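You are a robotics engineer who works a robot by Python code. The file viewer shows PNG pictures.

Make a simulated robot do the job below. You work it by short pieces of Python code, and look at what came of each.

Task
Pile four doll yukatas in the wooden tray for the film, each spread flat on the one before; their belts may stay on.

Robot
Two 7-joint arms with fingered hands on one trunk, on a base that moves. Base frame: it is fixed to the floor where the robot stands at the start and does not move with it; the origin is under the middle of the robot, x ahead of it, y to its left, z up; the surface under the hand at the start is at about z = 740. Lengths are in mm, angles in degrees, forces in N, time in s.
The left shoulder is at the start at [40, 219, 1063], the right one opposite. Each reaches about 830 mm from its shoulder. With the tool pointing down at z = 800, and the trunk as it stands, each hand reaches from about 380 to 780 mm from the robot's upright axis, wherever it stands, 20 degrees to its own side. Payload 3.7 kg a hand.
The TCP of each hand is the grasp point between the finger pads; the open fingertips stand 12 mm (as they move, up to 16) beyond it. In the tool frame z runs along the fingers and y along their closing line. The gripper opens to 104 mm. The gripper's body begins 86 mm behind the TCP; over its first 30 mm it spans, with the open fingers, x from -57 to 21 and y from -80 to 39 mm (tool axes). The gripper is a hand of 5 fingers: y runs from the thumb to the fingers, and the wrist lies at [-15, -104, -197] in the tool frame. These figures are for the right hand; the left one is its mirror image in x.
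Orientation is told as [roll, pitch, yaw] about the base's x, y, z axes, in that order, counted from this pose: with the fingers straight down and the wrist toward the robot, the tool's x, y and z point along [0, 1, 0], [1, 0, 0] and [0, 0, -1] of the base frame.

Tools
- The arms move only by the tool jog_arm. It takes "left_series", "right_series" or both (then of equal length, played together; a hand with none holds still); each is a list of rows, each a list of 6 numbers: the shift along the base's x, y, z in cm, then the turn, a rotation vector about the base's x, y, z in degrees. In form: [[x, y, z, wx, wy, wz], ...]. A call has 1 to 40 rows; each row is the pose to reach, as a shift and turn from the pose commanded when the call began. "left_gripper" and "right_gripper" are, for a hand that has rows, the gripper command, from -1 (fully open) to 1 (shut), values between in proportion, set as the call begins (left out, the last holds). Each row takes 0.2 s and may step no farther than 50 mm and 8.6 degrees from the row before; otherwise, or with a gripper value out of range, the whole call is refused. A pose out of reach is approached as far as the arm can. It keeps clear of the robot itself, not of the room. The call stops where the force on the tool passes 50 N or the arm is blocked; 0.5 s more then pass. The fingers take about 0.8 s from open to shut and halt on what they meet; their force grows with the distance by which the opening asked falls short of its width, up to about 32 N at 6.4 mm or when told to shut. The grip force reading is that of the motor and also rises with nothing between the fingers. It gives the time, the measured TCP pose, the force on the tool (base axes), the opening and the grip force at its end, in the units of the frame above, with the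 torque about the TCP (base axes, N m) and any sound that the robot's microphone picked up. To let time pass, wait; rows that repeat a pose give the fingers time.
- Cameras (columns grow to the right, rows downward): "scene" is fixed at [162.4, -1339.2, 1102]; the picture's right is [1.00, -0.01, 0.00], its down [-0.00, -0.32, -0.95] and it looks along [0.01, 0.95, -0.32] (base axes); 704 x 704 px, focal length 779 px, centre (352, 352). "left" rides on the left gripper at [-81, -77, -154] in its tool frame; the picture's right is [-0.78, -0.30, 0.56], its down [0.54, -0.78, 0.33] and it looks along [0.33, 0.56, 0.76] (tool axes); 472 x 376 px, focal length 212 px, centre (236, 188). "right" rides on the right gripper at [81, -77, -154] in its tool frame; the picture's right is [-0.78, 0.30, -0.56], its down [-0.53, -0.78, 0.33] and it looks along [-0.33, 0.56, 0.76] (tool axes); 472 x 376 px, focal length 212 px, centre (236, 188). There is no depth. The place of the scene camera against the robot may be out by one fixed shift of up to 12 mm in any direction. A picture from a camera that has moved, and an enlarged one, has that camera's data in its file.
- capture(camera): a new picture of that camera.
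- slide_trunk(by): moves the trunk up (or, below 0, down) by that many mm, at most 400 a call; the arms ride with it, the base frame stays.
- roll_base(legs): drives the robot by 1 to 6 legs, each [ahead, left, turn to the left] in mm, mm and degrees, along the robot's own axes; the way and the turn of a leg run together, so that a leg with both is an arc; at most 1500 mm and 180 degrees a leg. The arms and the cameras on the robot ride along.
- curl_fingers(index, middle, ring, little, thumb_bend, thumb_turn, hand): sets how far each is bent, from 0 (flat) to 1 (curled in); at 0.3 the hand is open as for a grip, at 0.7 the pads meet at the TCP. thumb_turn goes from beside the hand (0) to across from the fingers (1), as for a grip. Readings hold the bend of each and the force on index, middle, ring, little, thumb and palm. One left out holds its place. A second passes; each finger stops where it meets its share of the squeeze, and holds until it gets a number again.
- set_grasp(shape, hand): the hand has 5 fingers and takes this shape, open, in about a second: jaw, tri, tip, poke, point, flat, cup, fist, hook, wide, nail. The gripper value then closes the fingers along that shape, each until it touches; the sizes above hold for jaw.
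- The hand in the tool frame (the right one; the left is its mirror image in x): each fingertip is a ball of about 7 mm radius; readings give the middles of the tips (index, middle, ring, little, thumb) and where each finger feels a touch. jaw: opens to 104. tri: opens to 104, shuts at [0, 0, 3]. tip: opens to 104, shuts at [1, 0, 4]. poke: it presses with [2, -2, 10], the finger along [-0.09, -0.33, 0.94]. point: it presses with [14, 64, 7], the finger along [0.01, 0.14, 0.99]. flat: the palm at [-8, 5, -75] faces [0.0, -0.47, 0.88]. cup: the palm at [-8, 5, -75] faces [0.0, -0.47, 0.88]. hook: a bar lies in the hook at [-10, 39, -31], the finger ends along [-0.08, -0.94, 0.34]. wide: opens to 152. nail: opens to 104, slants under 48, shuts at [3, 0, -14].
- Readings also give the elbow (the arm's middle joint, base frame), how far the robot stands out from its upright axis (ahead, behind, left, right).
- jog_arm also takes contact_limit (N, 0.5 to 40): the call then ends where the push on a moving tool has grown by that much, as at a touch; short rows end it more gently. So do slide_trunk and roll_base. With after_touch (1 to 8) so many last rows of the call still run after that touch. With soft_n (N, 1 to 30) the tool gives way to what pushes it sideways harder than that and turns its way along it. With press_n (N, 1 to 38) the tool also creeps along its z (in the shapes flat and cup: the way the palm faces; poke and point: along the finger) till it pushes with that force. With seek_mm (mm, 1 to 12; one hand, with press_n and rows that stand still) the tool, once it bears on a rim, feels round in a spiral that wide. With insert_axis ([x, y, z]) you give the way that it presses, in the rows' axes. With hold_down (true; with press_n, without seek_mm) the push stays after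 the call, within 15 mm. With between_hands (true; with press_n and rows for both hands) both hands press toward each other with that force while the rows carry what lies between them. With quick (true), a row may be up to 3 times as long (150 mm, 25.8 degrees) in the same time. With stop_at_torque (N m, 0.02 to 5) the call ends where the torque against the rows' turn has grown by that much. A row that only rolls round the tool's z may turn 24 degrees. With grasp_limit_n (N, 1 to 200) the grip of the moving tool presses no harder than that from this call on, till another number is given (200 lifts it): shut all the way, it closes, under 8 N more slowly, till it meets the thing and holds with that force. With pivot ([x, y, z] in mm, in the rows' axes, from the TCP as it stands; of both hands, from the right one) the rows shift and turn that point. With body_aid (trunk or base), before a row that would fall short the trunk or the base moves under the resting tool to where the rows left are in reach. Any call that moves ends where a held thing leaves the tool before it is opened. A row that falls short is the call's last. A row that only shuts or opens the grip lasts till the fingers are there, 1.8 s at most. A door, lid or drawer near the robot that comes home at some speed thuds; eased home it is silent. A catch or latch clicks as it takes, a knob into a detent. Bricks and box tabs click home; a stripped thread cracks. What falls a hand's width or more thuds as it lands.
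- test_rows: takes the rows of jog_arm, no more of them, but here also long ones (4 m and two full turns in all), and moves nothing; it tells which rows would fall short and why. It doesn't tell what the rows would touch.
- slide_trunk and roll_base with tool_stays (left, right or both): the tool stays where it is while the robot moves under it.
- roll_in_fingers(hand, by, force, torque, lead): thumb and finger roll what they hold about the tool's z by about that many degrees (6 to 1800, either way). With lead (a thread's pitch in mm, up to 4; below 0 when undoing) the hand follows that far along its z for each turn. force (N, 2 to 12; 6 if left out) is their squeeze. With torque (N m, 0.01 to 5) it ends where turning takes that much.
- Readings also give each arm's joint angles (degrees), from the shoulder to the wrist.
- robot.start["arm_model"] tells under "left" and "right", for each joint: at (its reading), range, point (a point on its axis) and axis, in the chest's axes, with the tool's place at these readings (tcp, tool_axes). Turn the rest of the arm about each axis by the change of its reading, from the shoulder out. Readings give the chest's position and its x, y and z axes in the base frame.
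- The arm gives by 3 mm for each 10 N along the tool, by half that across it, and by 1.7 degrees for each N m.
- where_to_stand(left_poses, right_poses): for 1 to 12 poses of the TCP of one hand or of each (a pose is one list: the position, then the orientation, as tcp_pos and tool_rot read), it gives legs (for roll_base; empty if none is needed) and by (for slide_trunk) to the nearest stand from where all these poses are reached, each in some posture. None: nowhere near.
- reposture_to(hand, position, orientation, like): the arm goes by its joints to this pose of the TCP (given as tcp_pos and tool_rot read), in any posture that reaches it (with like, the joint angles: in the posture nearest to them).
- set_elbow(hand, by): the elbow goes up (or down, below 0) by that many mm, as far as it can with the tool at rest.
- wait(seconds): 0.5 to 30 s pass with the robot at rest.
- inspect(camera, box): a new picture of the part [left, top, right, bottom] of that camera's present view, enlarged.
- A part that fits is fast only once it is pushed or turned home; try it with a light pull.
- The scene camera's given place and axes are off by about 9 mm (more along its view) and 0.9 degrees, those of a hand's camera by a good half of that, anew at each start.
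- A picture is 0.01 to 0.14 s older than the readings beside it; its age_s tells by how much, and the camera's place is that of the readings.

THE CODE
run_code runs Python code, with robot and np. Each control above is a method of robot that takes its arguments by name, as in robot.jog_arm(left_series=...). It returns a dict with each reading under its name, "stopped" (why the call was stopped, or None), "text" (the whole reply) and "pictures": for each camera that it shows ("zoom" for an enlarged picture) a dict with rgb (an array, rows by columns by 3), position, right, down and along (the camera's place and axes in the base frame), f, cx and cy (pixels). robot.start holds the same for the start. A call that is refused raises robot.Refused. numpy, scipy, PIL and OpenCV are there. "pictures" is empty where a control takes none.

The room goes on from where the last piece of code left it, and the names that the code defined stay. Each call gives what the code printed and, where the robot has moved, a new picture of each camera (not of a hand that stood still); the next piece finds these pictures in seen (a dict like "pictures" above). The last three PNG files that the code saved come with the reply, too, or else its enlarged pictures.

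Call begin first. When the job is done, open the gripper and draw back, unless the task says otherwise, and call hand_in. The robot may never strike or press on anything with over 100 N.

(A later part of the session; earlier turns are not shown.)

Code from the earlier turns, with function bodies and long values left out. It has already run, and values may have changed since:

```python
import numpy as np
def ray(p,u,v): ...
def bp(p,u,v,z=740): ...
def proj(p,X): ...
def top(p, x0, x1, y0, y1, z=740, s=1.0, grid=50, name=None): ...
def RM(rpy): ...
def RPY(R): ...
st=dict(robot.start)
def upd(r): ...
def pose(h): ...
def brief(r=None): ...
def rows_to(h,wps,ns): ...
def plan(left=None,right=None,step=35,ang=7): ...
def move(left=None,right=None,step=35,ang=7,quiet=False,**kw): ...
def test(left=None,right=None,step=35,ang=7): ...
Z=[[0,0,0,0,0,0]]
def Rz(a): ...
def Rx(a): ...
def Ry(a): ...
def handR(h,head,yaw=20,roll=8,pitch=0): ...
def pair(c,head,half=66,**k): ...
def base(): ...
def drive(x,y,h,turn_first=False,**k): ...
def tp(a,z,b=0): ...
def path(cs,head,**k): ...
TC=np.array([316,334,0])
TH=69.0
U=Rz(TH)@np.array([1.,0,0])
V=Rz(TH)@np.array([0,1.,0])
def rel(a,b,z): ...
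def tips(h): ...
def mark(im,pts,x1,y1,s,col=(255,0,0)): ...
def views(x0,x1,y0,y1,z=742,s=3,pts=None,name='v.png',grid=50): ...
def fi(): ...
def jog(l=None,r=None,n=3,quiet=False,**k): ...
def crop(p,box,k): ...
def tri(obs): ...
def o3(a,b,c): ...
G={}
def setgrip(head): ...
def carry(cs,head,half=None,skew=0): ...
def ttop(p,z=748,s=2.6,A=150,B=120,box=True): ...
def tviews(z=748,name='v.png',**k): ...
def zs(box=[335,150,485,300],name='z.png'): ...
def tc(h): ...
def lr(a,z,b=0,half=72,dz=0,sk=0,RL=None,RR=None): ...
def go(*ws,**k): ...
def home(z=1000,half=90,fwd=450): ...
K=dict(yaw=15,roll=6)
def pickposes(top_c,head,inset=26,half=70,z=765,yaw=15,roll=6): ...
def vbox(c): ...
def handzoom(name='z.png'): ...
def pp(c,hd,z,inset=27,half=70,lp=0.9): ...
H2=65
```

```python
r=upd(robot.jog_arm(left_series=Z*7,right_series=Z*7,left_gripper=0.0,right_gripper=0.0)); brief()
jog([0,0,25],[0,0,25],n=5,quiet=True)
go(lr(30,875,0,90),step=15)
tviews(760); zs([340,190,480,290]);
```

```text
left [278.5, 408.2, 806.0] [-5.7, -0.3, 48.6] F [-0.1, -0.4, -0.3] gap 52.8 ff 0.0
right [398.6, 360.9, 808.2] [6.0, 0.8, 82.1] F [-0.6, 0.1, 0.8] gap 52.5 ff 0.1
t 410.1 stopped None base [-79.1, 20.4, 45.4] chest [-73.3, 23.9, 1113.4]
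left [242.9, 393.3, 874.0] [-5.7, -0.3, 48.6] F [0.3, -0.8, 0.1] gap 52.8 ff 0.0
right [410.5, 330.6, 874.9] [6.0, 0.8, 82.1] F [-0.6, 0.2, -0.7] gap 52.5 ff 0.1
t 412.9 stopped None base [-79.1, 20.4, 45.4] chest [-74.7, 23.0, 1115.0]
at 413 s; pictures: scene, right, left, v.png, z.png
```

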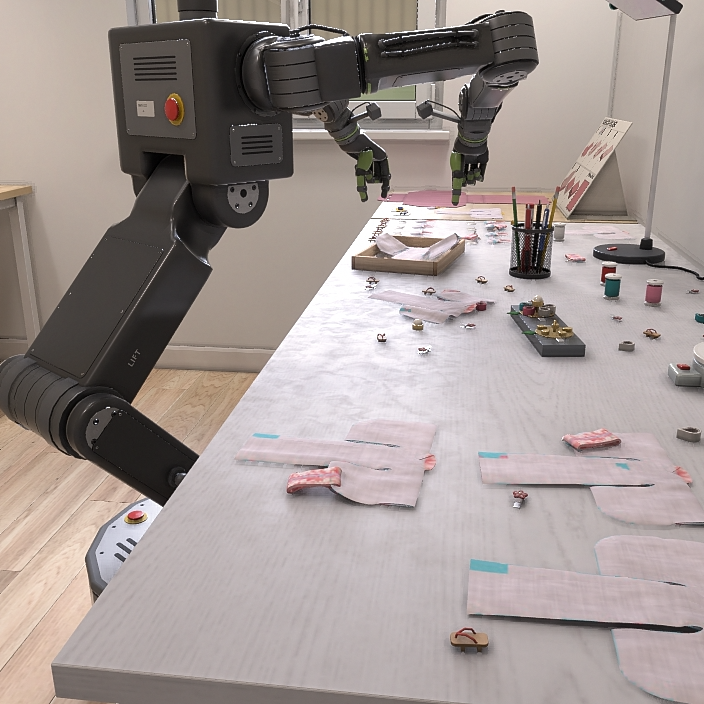

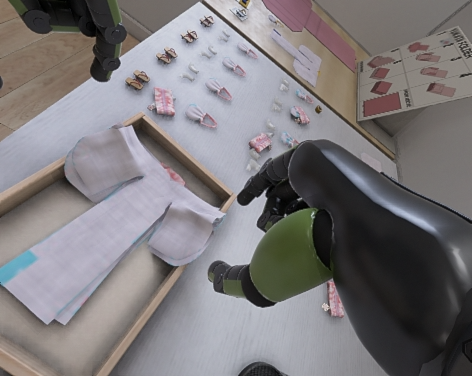

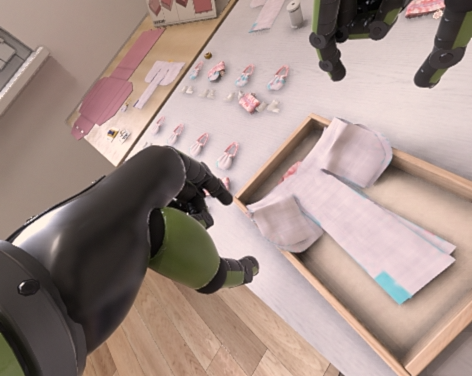

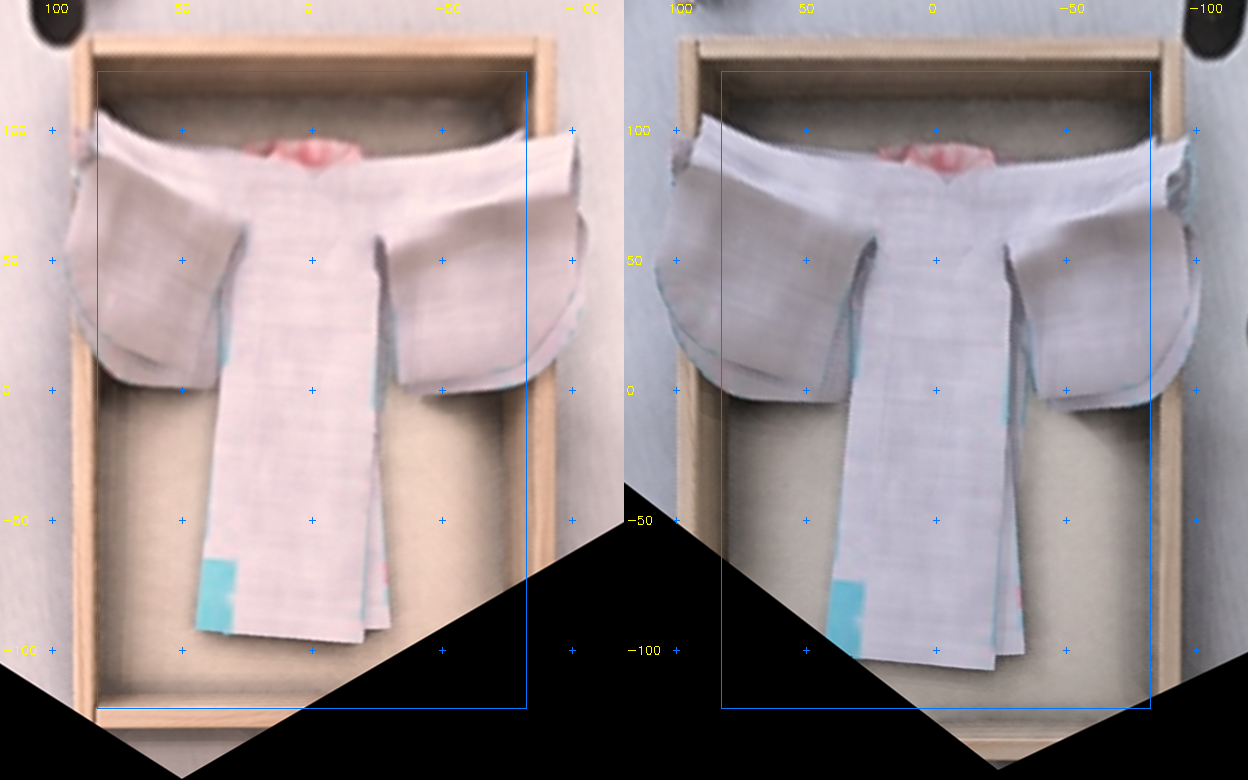

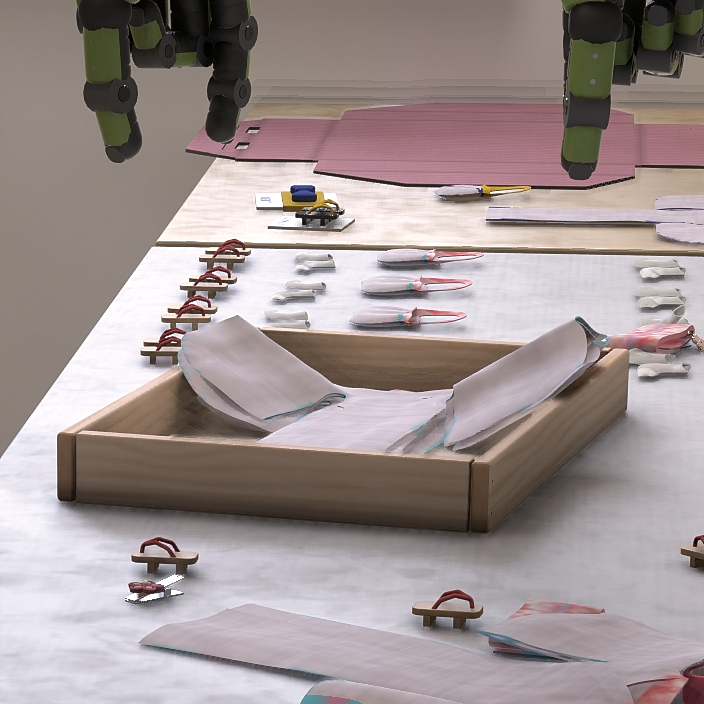

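```python
CL=robot.capture(camera='left')['pictures']['left'];CR=robot.capture(camera='right')['pictures']['right']
def tri_t(l,r,z=760,s=2.6,A=150,B=120,cams=None):
    M=np.zeros((3,3));b=np.zeros(3)
    for p,(u,v) in zip(cams or (CL,CR),(l,(r[0]-int(2*B*s),r[1]))):
        X=tp(A-v/s,z,B-u/s); o=np.array(p['position']); d=X-o; d/=np.linalg.norm(d)
        N=np.eye(3)-np.outer(d,d); M+=N; b+=N@o
    X=np.linalg.solve(M,b); return np.round([(X-TC)@U,(X-TC)@V,X[2]],1)
for n,l,r in [('Ltop',(98,111),(703,115)),('Lridge',(93,152),(694,165)),('Linner',(186,374),(816,387)),('Rtop',(575,135),(1186,138)),('Rridge',(567,193),(1167,203)),('Rinner',(399,383),(1036,396)),('V',(313,175),(948,184)),('hemL',(197,629),(828,656)),('hemR',(363,643),(995,670)),('pitL',(247,225),(877,236)),('pitR',(379,236),(1006,244)),('trayTL',(93,57),(699,60)),('trayTR',(535,57),(1160,61))]:
    print(n,tri_t(l,r))
zs([375,215,475,275]);
```

```text
Ltop [ 94.9  80.6 779. ]
Lridge [ 75.6  81.6 784.4]
Linner [  4.6  48.  756.1]
Rtop [ 90.2 -93.8 772.6]
Rridge [ 62.8 -85.1 782.3]
Rinner [  3.  -37.8 747.6]
V [ 86.6  -2.8 749.2]
hemL [-97.4  43.1 757.4]
hemR [-102.9  -21.6  757.2]
pitL [ 63.4  24.3 755.4]
pitR [ 58.8 -26.6 757.4]
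trayTL [115.2  82.5 777.9]
trayTR [128.2 -86.3 758.7]
at 413 s; pictures: z.png
```

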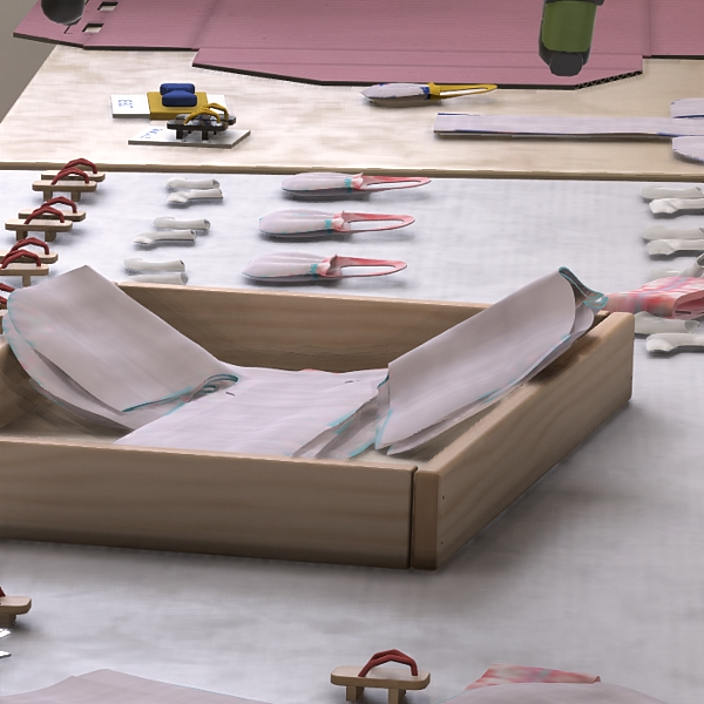

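```python
RL=handR('left',TH,yaw=8,roll=5);RR=handR('right',TH,yaw=8,roll=5)
r=move(left=(tp(72,830,82),RL),right=(tp(63,830,-84),RR),step=12,ang=3,left_gripper=1,right_gripper=1,grasp_limit_n=6)
r=upd(robot.jog_arm(left_series=Z*5,right_series=Z*5))
r=move(left=(tp(72,792,82),RL),right=(tp(63,792,-84),RR),step=3,contact_limit=2)
tviews(775); zs([340,190,480,290]);
```

```text
left [263.5, 431.8, 830.0] [-5.2, -0.2, 61.1] F [-0.7, 0.1, -1.2] gap 0.1 ff 5.1
right [415.8, 362.3, 831.2] [4.9, 0.0, 77.4] F [0.4, -0.6, 0.7] gap 3.2 ff 0.0
t 414.9 stopped None base [-79.1, 20.4, 45.4] chest [-74.4, 22.9, 1110.4]
left [266.4, 429.7, 792.0] [-4.7, 0.2, 61.0] F [0.2, -0.2, -0.4] gap 0.1 ff 5.8
right [417.4, 360.2, 790.9] [4.8, 0.2, 76.8] F [-0.1, 0.1, 0.4] gap 0.0 ff 6.1
t 419.9 stopped None base [-79.1, 20.4, 45.4] chest [-74.3, 23.0, 1110.5]
at 420 s; pictures: scene, right, left, v.png, z.png
```

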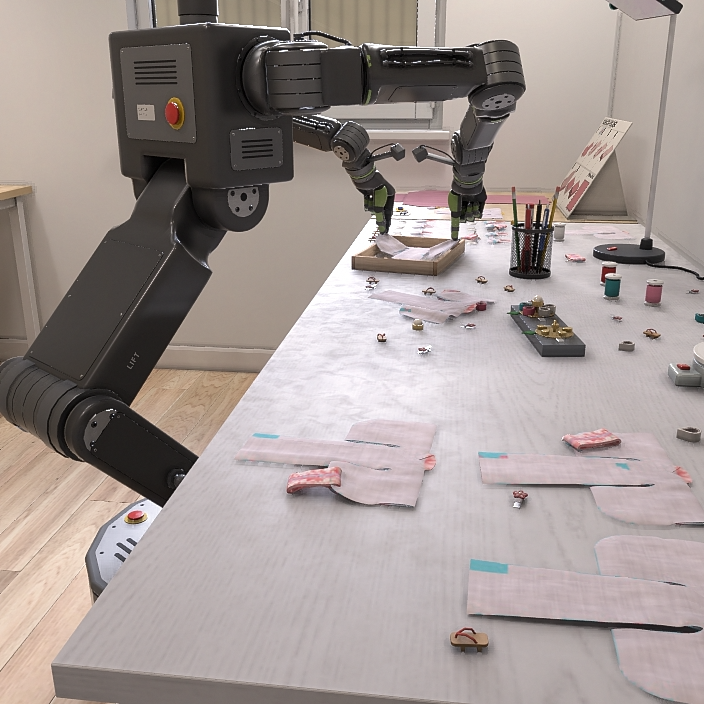

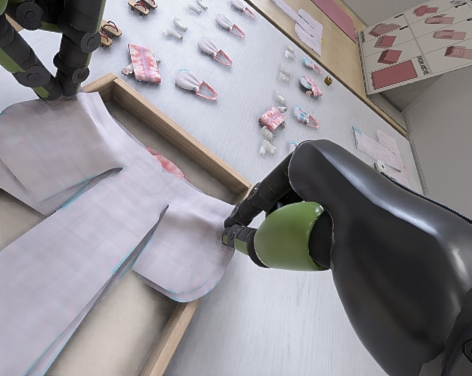

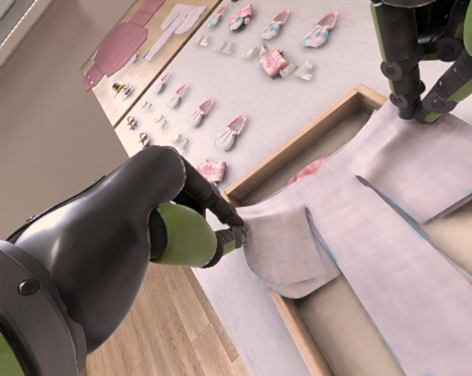

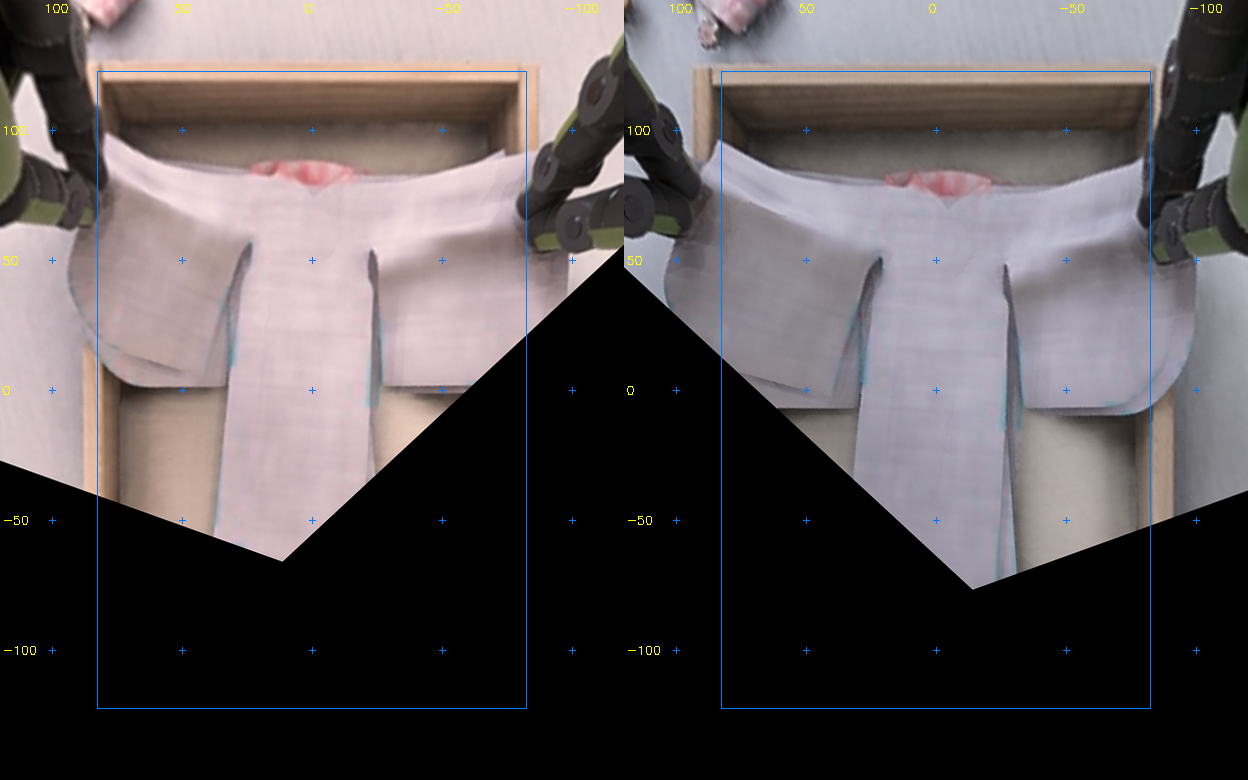

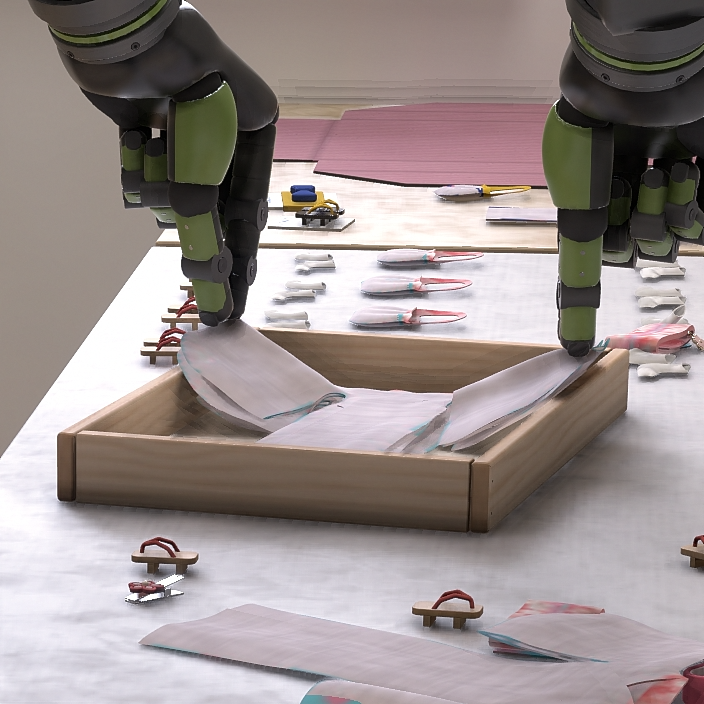

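```python
r=move(left=(tp(72,785,83),RL),right=(tp(63,785,-84),RR),step=1.5,contact_limit=2)
r=upd(robot.wait(seconds=15)); brief()
zs([340,190,480,290],name='z0.png');
jog([0,0,25],[0,0,25],n=8,quiet=True)
go(lr(30,875,0,90),step=15)
tviews(760); zs([340,190,480,290]);
```

```text
left [264.2, 431.9, 785.7] [-5.1, 0.0, 61.1] F [0.0, 0.6, 0.9] gap 0.1 ff 6.3
right [418.3, 364.4, 785.3] [5.4, 0.0, 77.0] F [-0.2, -0.8, 0.5] gap 0.0 ff 6.1
t 421.5 stopped None base [-79.1, 20.4, 45.4] chest [-74.3, 23.1, 1110.5]
left [264.2, 432.3, 785.7] [-5.1, 0.0, 61.1] F [-0.2, -0.1, -0.6] gap 0.1 ff 5.7
right [418.5, 363.9, 785.2] [5.4, 0.0, 77.0] F [-0.6, 0.1, 0.0] gap 0.0 ff 6.3
t 436.6 stopped None base [-79.1, 20.4, 45.4] chest [-74.3, 23.0, 1110.5]
left [242.4, 395.9, 873.3] [-5.1, 0.0, 61.1] F [-0.3, -0.6, -0.5] gap 0.1 ff 6.0
right [413.1, 329.1, 876.3] [5.4, 0.0, 77.0] F [-1.1, -0.9, 0.1] gap 0.0 ff 6.0
t 441.0 stopped None base [-79.1, 20.4, 45.4] chest [-74.0, 23.4, 1107.5]
at 444 s; pictures: scene, right, left, z0.png, v.png, z.png
```

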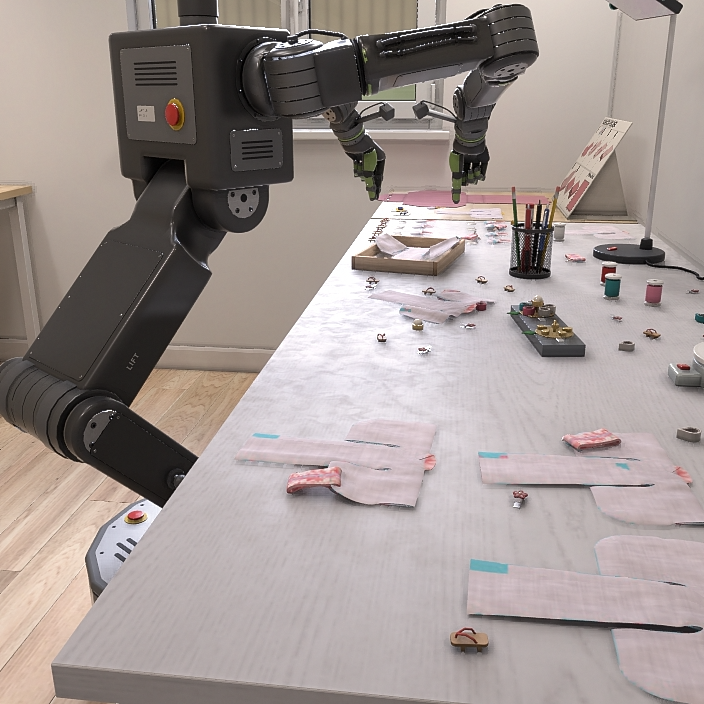

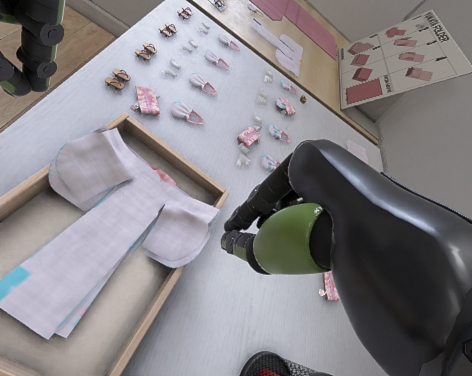

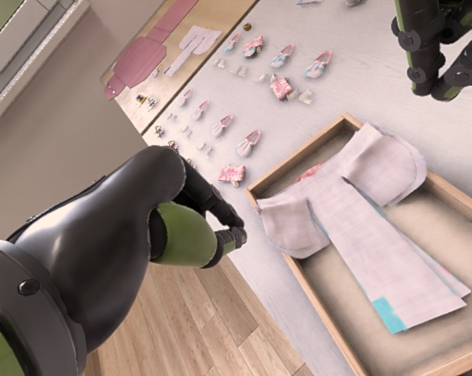

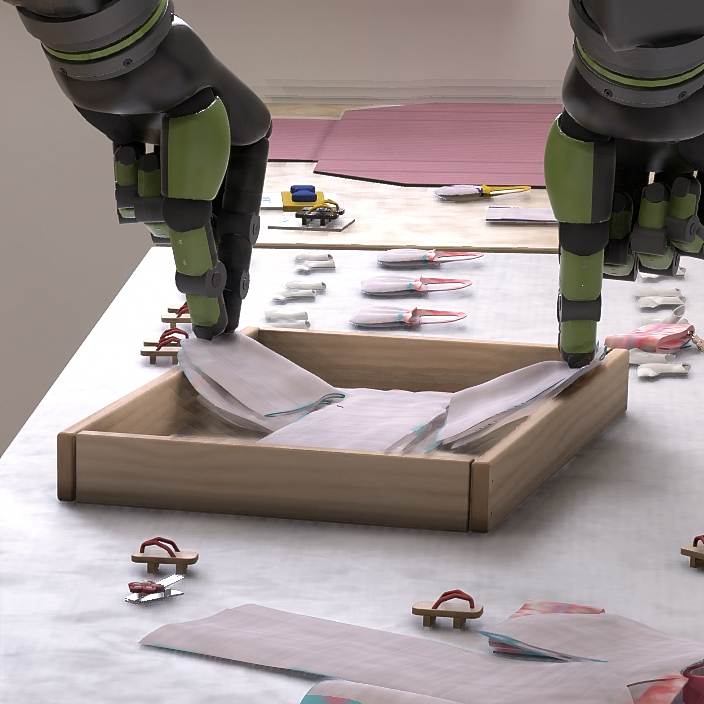

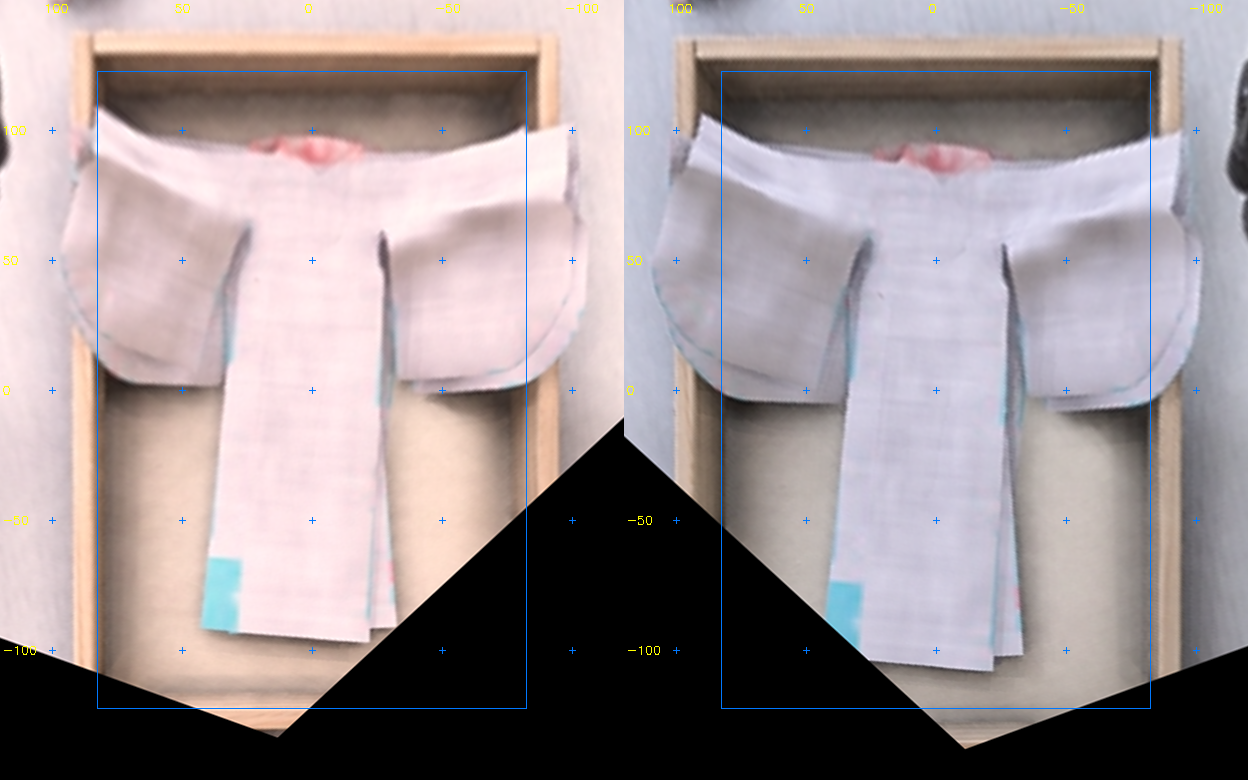

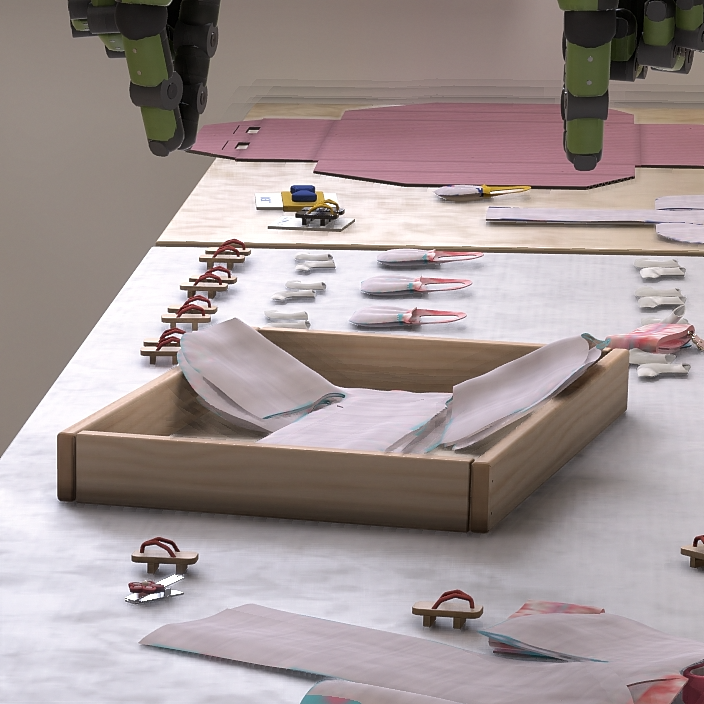

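```python
go(lr(0,990,0,90,RL=handR('left',TH),RR=handR('right',TH)),step=30,quiet=True,left_gripper=0.42,right_gripper=0.42)
home()
drive(-300,0,-7)
drive(-350,-840,-7)
drive(-305,-850,-7)
for h in('left','right'): print(st[h+'_joint angles'],st[h+'_elbow'])
print(st['stands out'])
r=move(**pair([300,-865,900],-8,half=85,**K),step=25)
views(220,500,-990,-740,s=2.6)
```

```text
left [169.9, 402.1, 1001.0] [-8.1, -0.1, 25.4] F [-0.8, 0.5, -0.3] gap 30.8 ff 0.0
right [299.6, 277.1, 1002.2] [7.9, -0.1, 65.7] F [0.5, 0.5, -0.5] gap 29.1 ff 0.1
t 449.3 stopped None base [-79.1, 20.4, 45.4] chest [-76.2, 22.5, 1109.9]
left [156.1, 32.7, 1001.7] [-8.1, -0.2, -28.0] F [-0.5, -0.1, -0.1] gap 30.8 ff 0.0
right [132.0, -146.1, 1001.7] [7.9, -0.1, 12.1] F [0.1, -1.0, 0.3] gap 29.1 ff 0.1
t 453.5 stopped None base [-300.3, 1.7, -7.9] chest [-295.6, 3.5, 1109.3]
left [96.6, -808.2, 1002.2] [-8.1, -0.2, -28.7] F [0.4, -0.2, 0.3] gap 30.8 ff 0.1
right [70.5, -988.4, 1001.7] [8.0, -0.1, 11.5] F [-0.7, -0.4, 0.0] gap 29.1 ff 0.1
t 458.6 stopped None base [-358.2, -837.7, -8.4] chest [-355.2, -832.0, 1109.8]
left [150.7, -810.2, 1002.4] [-8.2, -0.2, -27.3] F [1.0, 0.1, 0.9] gap 30.8 ff 0.2
right [128.0, -989.2, 1003.4] [7.9, -0.1, 13.0] F [0.5, -0.6, -0.1] gap 29.1 ff 0.0
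t 460.5 stopped None base [-305.0, -841.7, -7.2] chest [-303.1, -844.3, 1108.8]
[96.8, 47.5, -80.3, 121.1, 74.8, -72.8, 59.3] [18.3, -441.6, 1144.2]
[126.9, 44.1, -115.9, 121.0, 83.6, -50.9, 64.2] [-122.0, -1298.9, 1245.8]
[498.0, 375.0, 506.0, 500.0]
left [311.2, -782.6, 899.3] [-6.0, 0.1, -23.1] F [0.1, -0.6, -1.0] gap 30.8 ff 0.0
right [288.0, -951.8, 897.6] [6.0, -0.1, 6.9] F [-0.8, 0.7, 0.1] gap 29.1 ff 0.0
t 463.2 stopped None base [-305.0, -841.7, -7.2] chest [-301.4, -844.2, 1108.1]
at 463 s; pictures: scene, right, left, v.png
```

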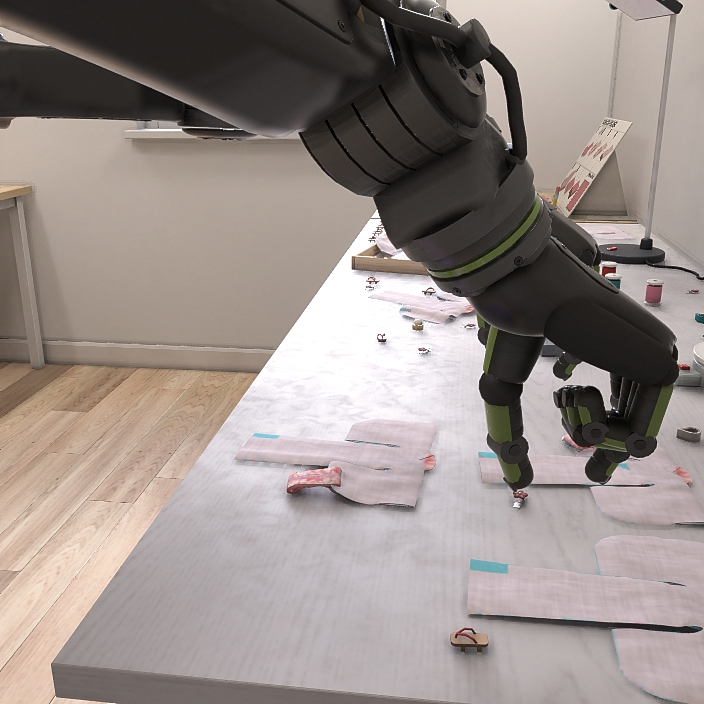

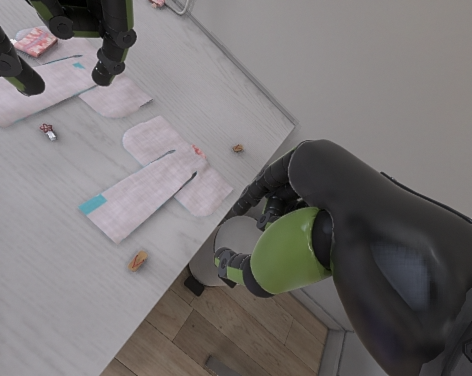

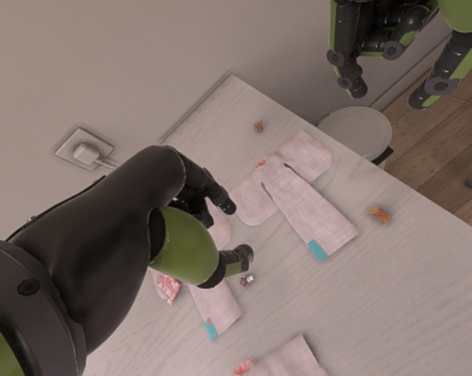

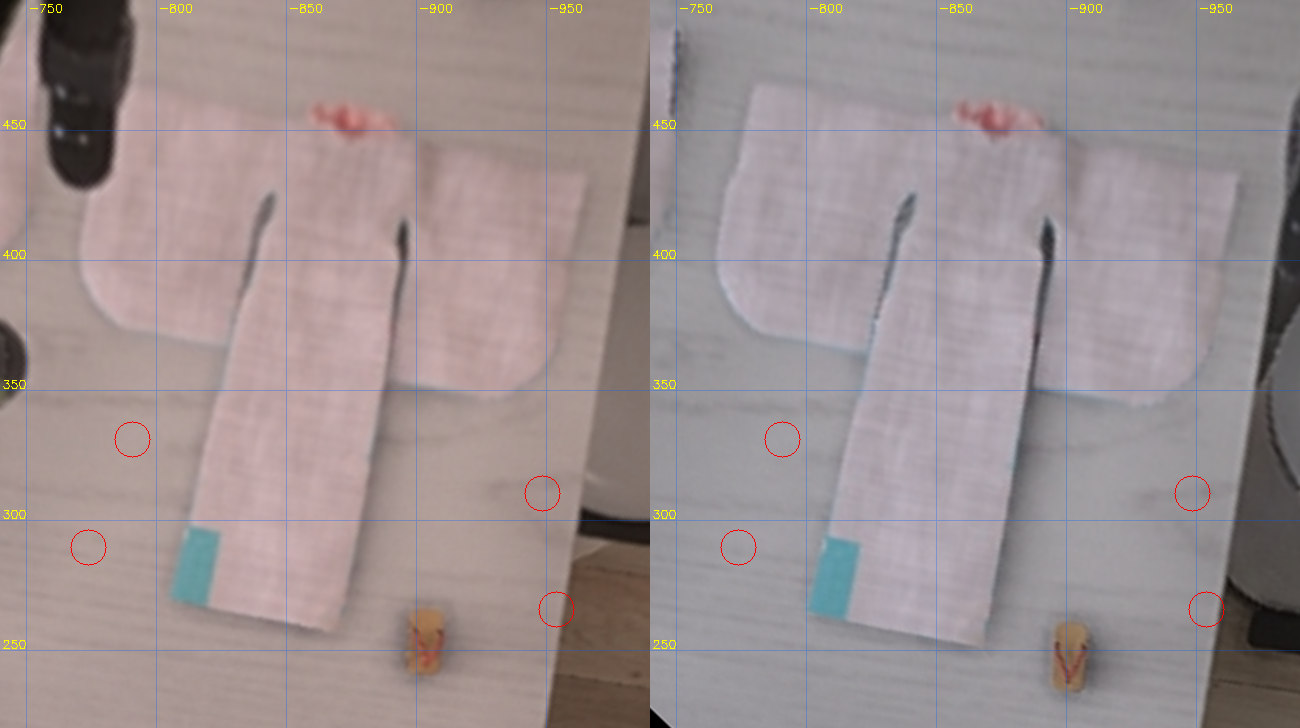

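```python
Yc=(450,-873.5);Yh=-10.5
def pp(c,hd,z,inset=27,half=70):
    P=pickposes(c,hd,z=z,inset=inset,half=half); return {h:(P[h][0],P[h][1]@Rx(0.9)) for h in P}
test(**pp(Yc,Yh,755))
r=upd(robot.slide_trunk(by=-100)); brief()
for h in('left','right'): print(st[h+'_joint angles'],st[h+'_elbow'])
print(st['stands out'])
test(**pp(Yc,Yh,755))
```

```text
left hand would fall short: row 6 (row 6: the arm is stretched; short by 11.0 mm and 0.0 degrees; the last pose is in reach with the trunk moved by -50.0 mm; with body_aid the robot looks for a place from which the rows are in reach)
right hand would fall short: row 6 (row 6: the arm is stretched; short by 20.0 mm and 0.0 degrees; the last pose is in reach with the trunk moved by -100.0 mm; with body_aid the robot looks for a place from which the rows are in reach)
left fingertips at the last pose, as now bent (base frame): [[456.0, -808.0, 751.0], [438.0, -784.0, 801.0], [443.0, -768.0, 808.0], [447.0, -756.0, 813.0], [415.0, -789.0, 752.0]]
right fingertips at the last pose, as now bent (base frame): [[432.0, -934.0, 753.0], [408.0, -950.0, 802.0], [406.0, -967.0, 810.0], [406.0, -979.0, 814.0], [388.0, -937.0, 754.0]]
left [313.0, -783.4, 801.3] [-6.0, 0.0, -23.1] F [0.9, -0.1, -0.5] gap 30.8 ff 0.0
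right [287.1, -951.2, 799.4] [6.0, -0.1, 6.9] F [0.3, -0.3, -0.6] gap 29.1 ff 0.1
t 465.0 stopped None base [-305.0, -841.7, -7.2] chest [-300.4, -845.2, 1014.0]
[85.5, 39.0, -86.1, 86.6, 69.5, -56.9, 38.4] [40.8, -482.5, 995.3]
[106.2, 20.2, -118.5, 83.4, 77.8, -41.8, 62.3] [-10.0, -1196.3, 1091.0]
[653.0, 418.0, 472.0, 388.0]
every row is in reach
left fingertips at the last pose, as now bent (base frame): [[455.0, -809.0, 750.0], [437.0, -785.0, 800.0], [442.0, -769.0, 807.0], [446.0, -757.0, 812.0], [414.0, -789.0, 751.0]]
right fingertips at the last pose, as now bent (base frame): [[433.0, -935.0, 750.0], [408.0, -951.0, 800.0], [406.0, -968.0, 807.0], [406.0, -981.0, 812.0], [388.0, -939.0, 751.0]]
at 465 s; pictures: scene, right, left
```

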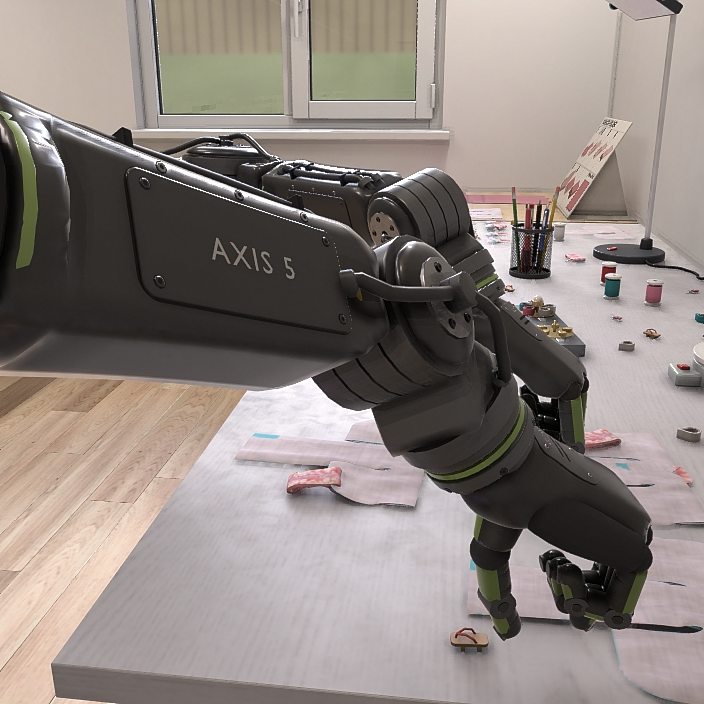

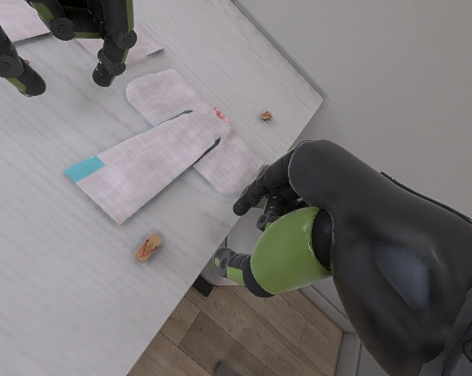

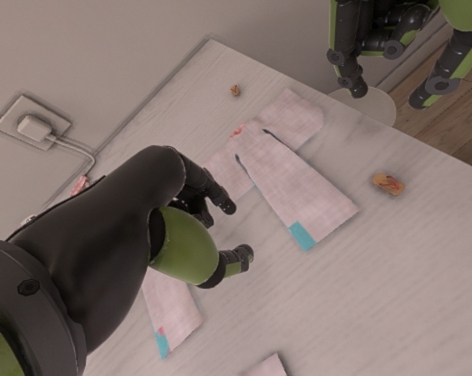

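```python
move(**pp(Yc,Yh,795,inset=24),step=15,left_gripper=0.55,right_gripper=0.55)
move(**pp(Yc,Yh,759,inset=24),step=5,contact_limit=3)
for h in('left','right'): print(st[h+'_joint angles'],st[h+'_elbow'])
r=upd(robot.jog_arm(left_series=Z*13,right_series=Z*13,press_n=4)); brief(); fi()
views(*vbox(Yc),s=2.8,name='v0.png')
r=upd(robot.jog_arm(left_series=Z*9,right_series=Z*9,press_n=4,left_gripper=1,right_gripper=1,grasp_limit_n=6)); brief(); fi()
handzoom('z0.png'); views(*vbox(Yc),s=2.8)
```

```text
left [441.7, -799.3, 795.7] [-5.8, 0.2, -25.5] F [0.7, -0.5, -0.8] gap 23.1 ff 0.2
right [415.5, -937.8, 792.9] [6.1, 0.1, 4.6] F [-0.4, 0.0, 0.1] gap 23.3 ff 0.0
t 467.6 stopped None base [-305.0, -841.7, -7.2] chest [-300.4, -844.6, 1012.2]
left [437.0, -799.3, 757.8] [-5.9, 0.2, -25.4] F [0.3, -0.1, 0.2] gap 23.1 ff 0.0
right [412.3, -936.8, 759.5] [6.0, 0.1, 4.6] F [-0.2, 0.1, 0.4] gap 23.3 ff 0.0
t 470.5 stopped None base [-305.0, -841.7, -7.2] chest [-300.5, -844.4, 1012.2]
[81.3, 11.7, -76.7, 28.7, 83.4, -51.2, -2.9] [80.4, -624.7, 970.0]
[86.4, -6.8, -102.5, 18.0, 96.2, -45.5, 16.8] [24.9, -1049.9, 989.9]
left [435.5, -800.6, 752.9] [-5.9, 0.0, -25.5] F [-0.5, -0.3, 4.9] gap 21.4 ff 0.1
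right [412.0, -938.5, 750.9] [6.1, 0.1, 4.5] F [-0.9, -0.2, 1.6] gap 22.6 ff 4.4
t 473.6 stopped None base [-305.0, -841.7, -7.1] chest [-301.4, -843.6, 1012.8]
left [-0.34, -0.19, 2.95] [0.1, 0.0, 0.0, 0.0, 0.0, 0.1] [1.0, 17.9, 4.2] [-0.9, -20.0, 3.5]
right [-0.03, -0.2, 2.79] [0.1, 0.0, 0.1, 0.1, 0.0, 0.1] [1.7, 13.0, 2.7] [1.0, -15.3, 1.2]
left [435.3, -800.3, 753.4] [-5.9, 0.1, -25.5] F [-0.6, -0.8, 3.9] gap 0.0 ff 6.2
right [411.2, -937.0, 751.5] [6.1, 0.0, 4.6] F [-0.2, 1.0, 4.6] gap 7.2 ff 5.8
t 476.1 stopped None base [-305.0, -841.7, -7.2] chest [-301.5, -843.6, 1012.8]
left [-0.43, 0.07, 4.52] [0.0, 0.0, 0.0, 0.1, 0.0, 0.0] [-2.0, 6.4, 5.1] [-0.6, -8.3, 4.1]
right [-0.26, 0.31, 3.81] [0.0, 0.0, 0.0, 0.0, 0.1, 0.0] [1.2, 7.1, 2.9] [1.4, -8.1, 1.7]
at 476 s; pictures: scene, right, left, v0.png, z0.png, v.png
```

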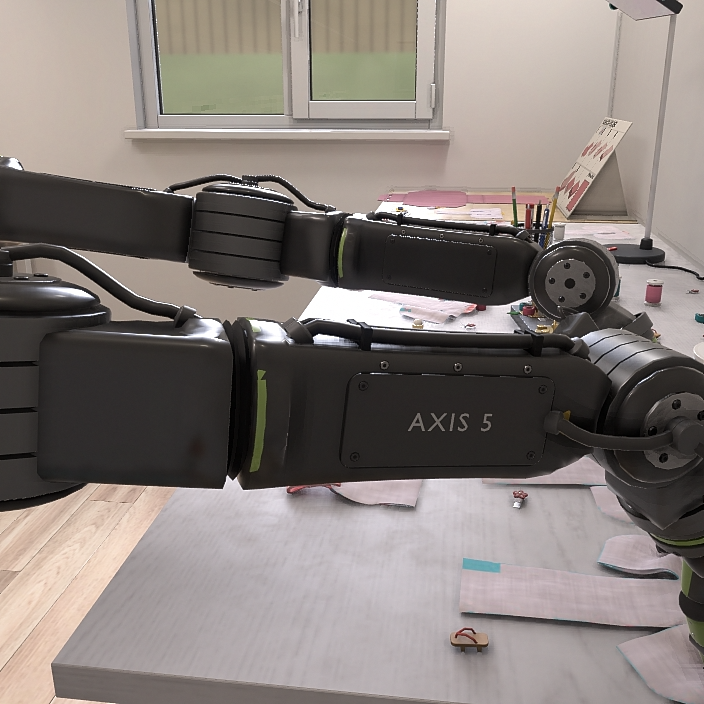

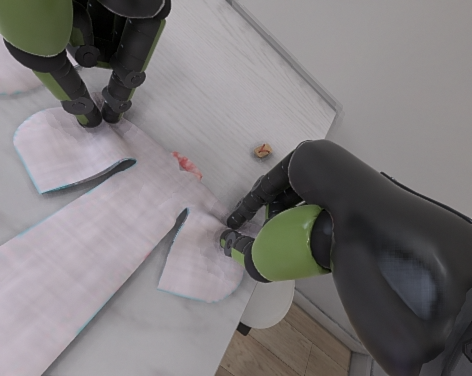

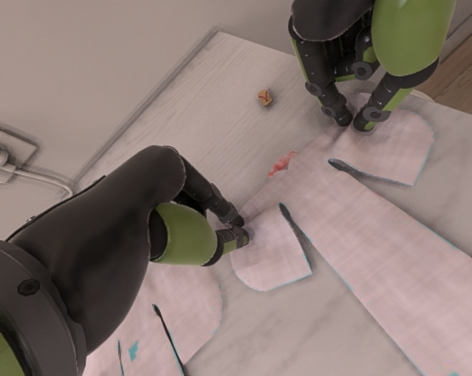

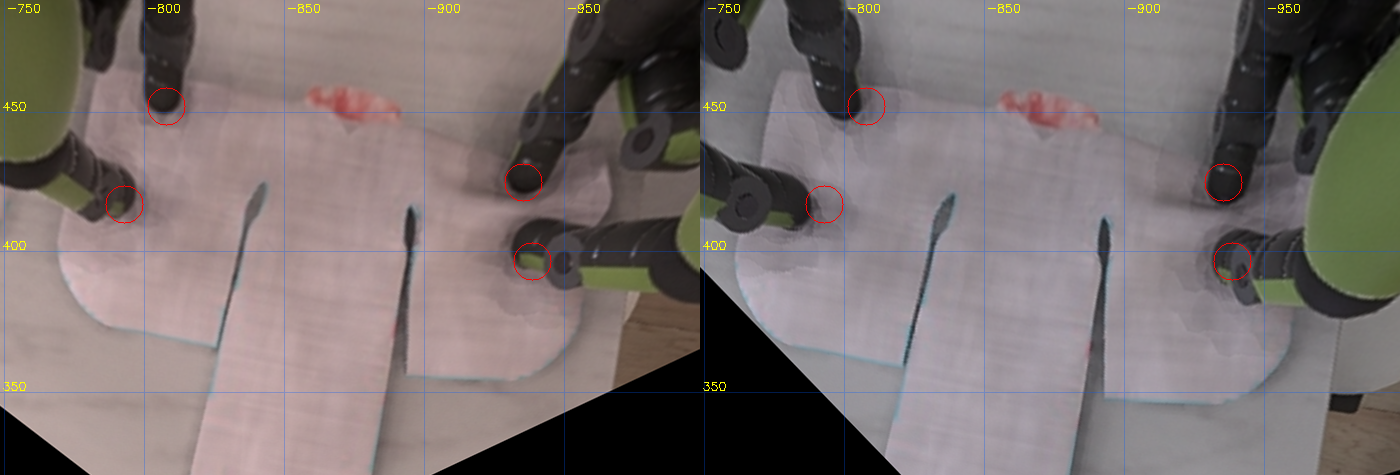

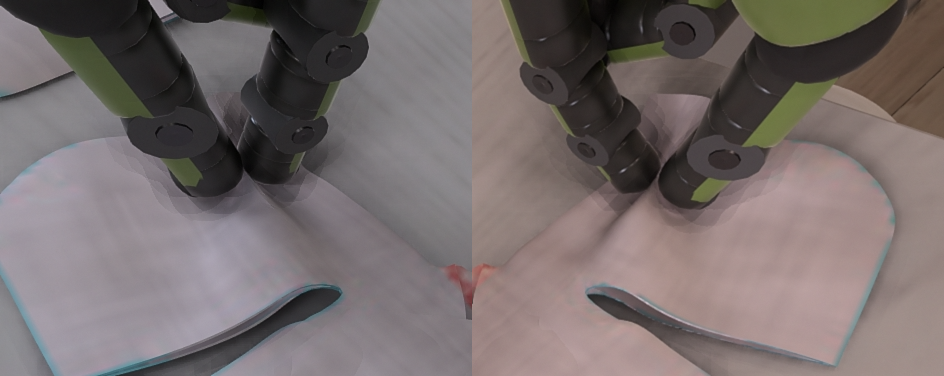

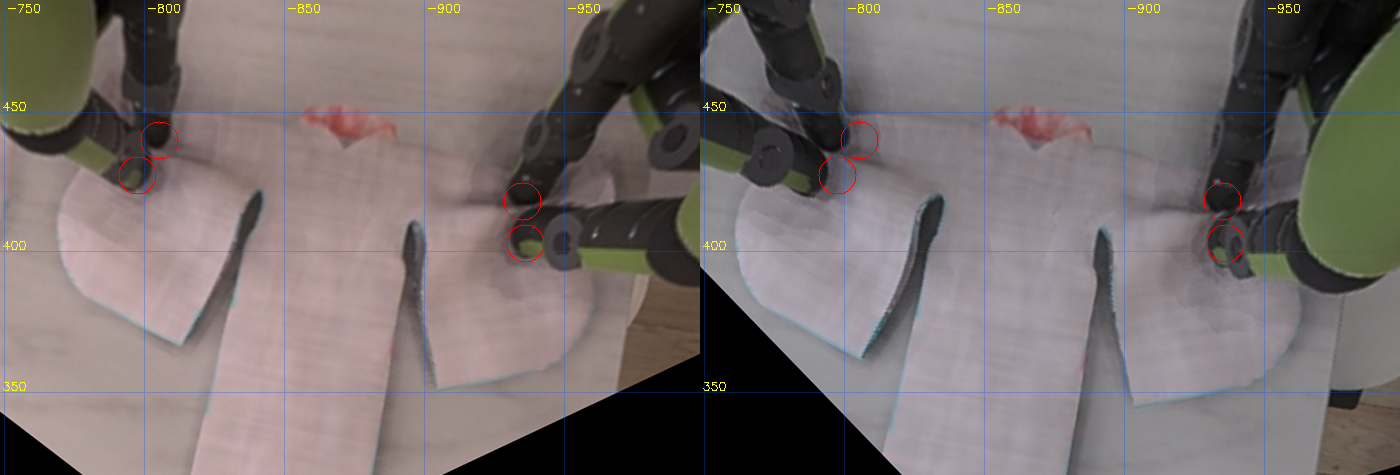

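```python
move(left=[([433,-801,775],None),([418,-799,815],None)],right=[([410,-935,775],None),([395,-931,815],None)],step=5); fi()
handzoom()
```

```text
left [417.9, -799.8, 812.4] [-5.9, 0.2, -25.4] F [-0.1, 0.2, -0.4] gap 0.0 ff 5.5
right [394.7, -931.0, 812.9] [5.8, 0.4, 4.5] F [0.4, -0.1, -0.2] gap 6.1 ff 5.9
t 480.1 stopped None base [-305.0, -841.7, -7.2] chest [-300.0, -844.4, 1012.9]
left [-0.43, 0.07, 4.52] [0.0, 0.0, 0.0, 0.0, 0.0, 0.0] [-2.0, 6.4, 5.1] [-0.6, -8.3, 4.1]
right [-0.26, 0.31, 3.81] [0.0, 0.1, 0.0, 0.0, 0.1, 0.0] [0.9, 6.9, 3.3] [1.1, -8.3, 2.3]
at 480 s; pictures: scene, right, left, z.png
```

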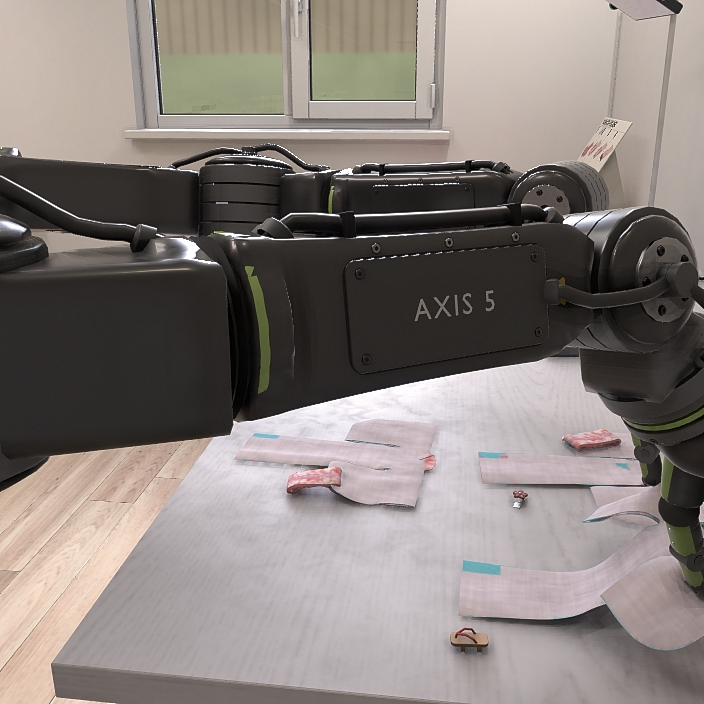

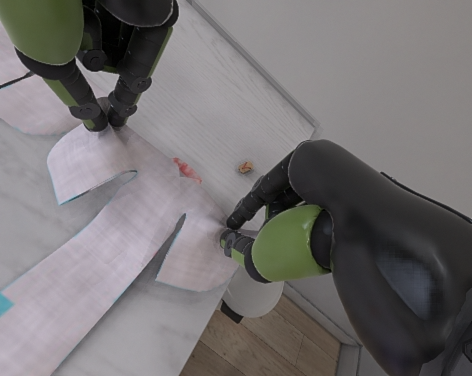

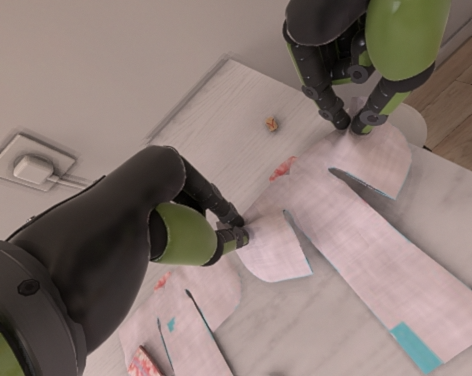

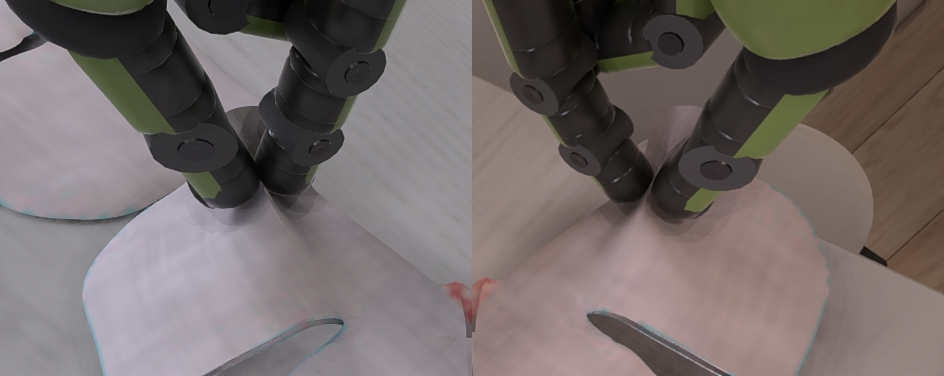

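```python
jog([-32,6,55],[-32,6,55],n=7,quiet=True)
jog([-20,4,60],[-20,4,60],n=7,quiet=True)
r=upd(robot.slide_trunk(by=95)); brief()
setgrip(-10); print(G['half'])
r=move(**carry([rel(460,20,1010)],-7),step=15)
for h in('left','right'): print(st[h+'_joint angles'],st[h+'_elbow'])
```

```text
left [367.9, -788.7, 1022.4] [-5.9, 0.2, -25.4] F [0.0, 0.1, -0.1] gap 0.0 ff 6.5
right [342.7, -920.7, 1024.3] [5.8, 0.5, 4.5] F [0.1, -0.5, -0.7] gap 6.1 ff 5.8
t 486.4 stopped None base [-304.9, -841.7, -7.2] chest [-299.8, -844.3, 1103.7]
67.19196380520516
left [159.8, -812.3, 1011.4] [-6.3, 0.3, -22.5] F [-0.3, -0.7, 0.4] gap 0.0 ff 6.0
right [146.6, -949.1, 1009.7] [5.8, 0.7, 7.3] F [-0.6, -0.6, -0.2] gap 6.1 ff 5.6
t 490.1 stopped None base [-305.0, -841.7, -7.2] chest [-301.3, -844.2, 1103.3]
[97.4, 43.7, -77.7, 118.6, 73.6, -79.7, 63.1] [28.1, -460.7, 1140.2]
[113.5, 35.9, -97.3, 115.4, 77.8, -68.5, 72.2] [-68.9, -1265.9, 1209.3]
at 491 s; pictures: scene, right, left
```

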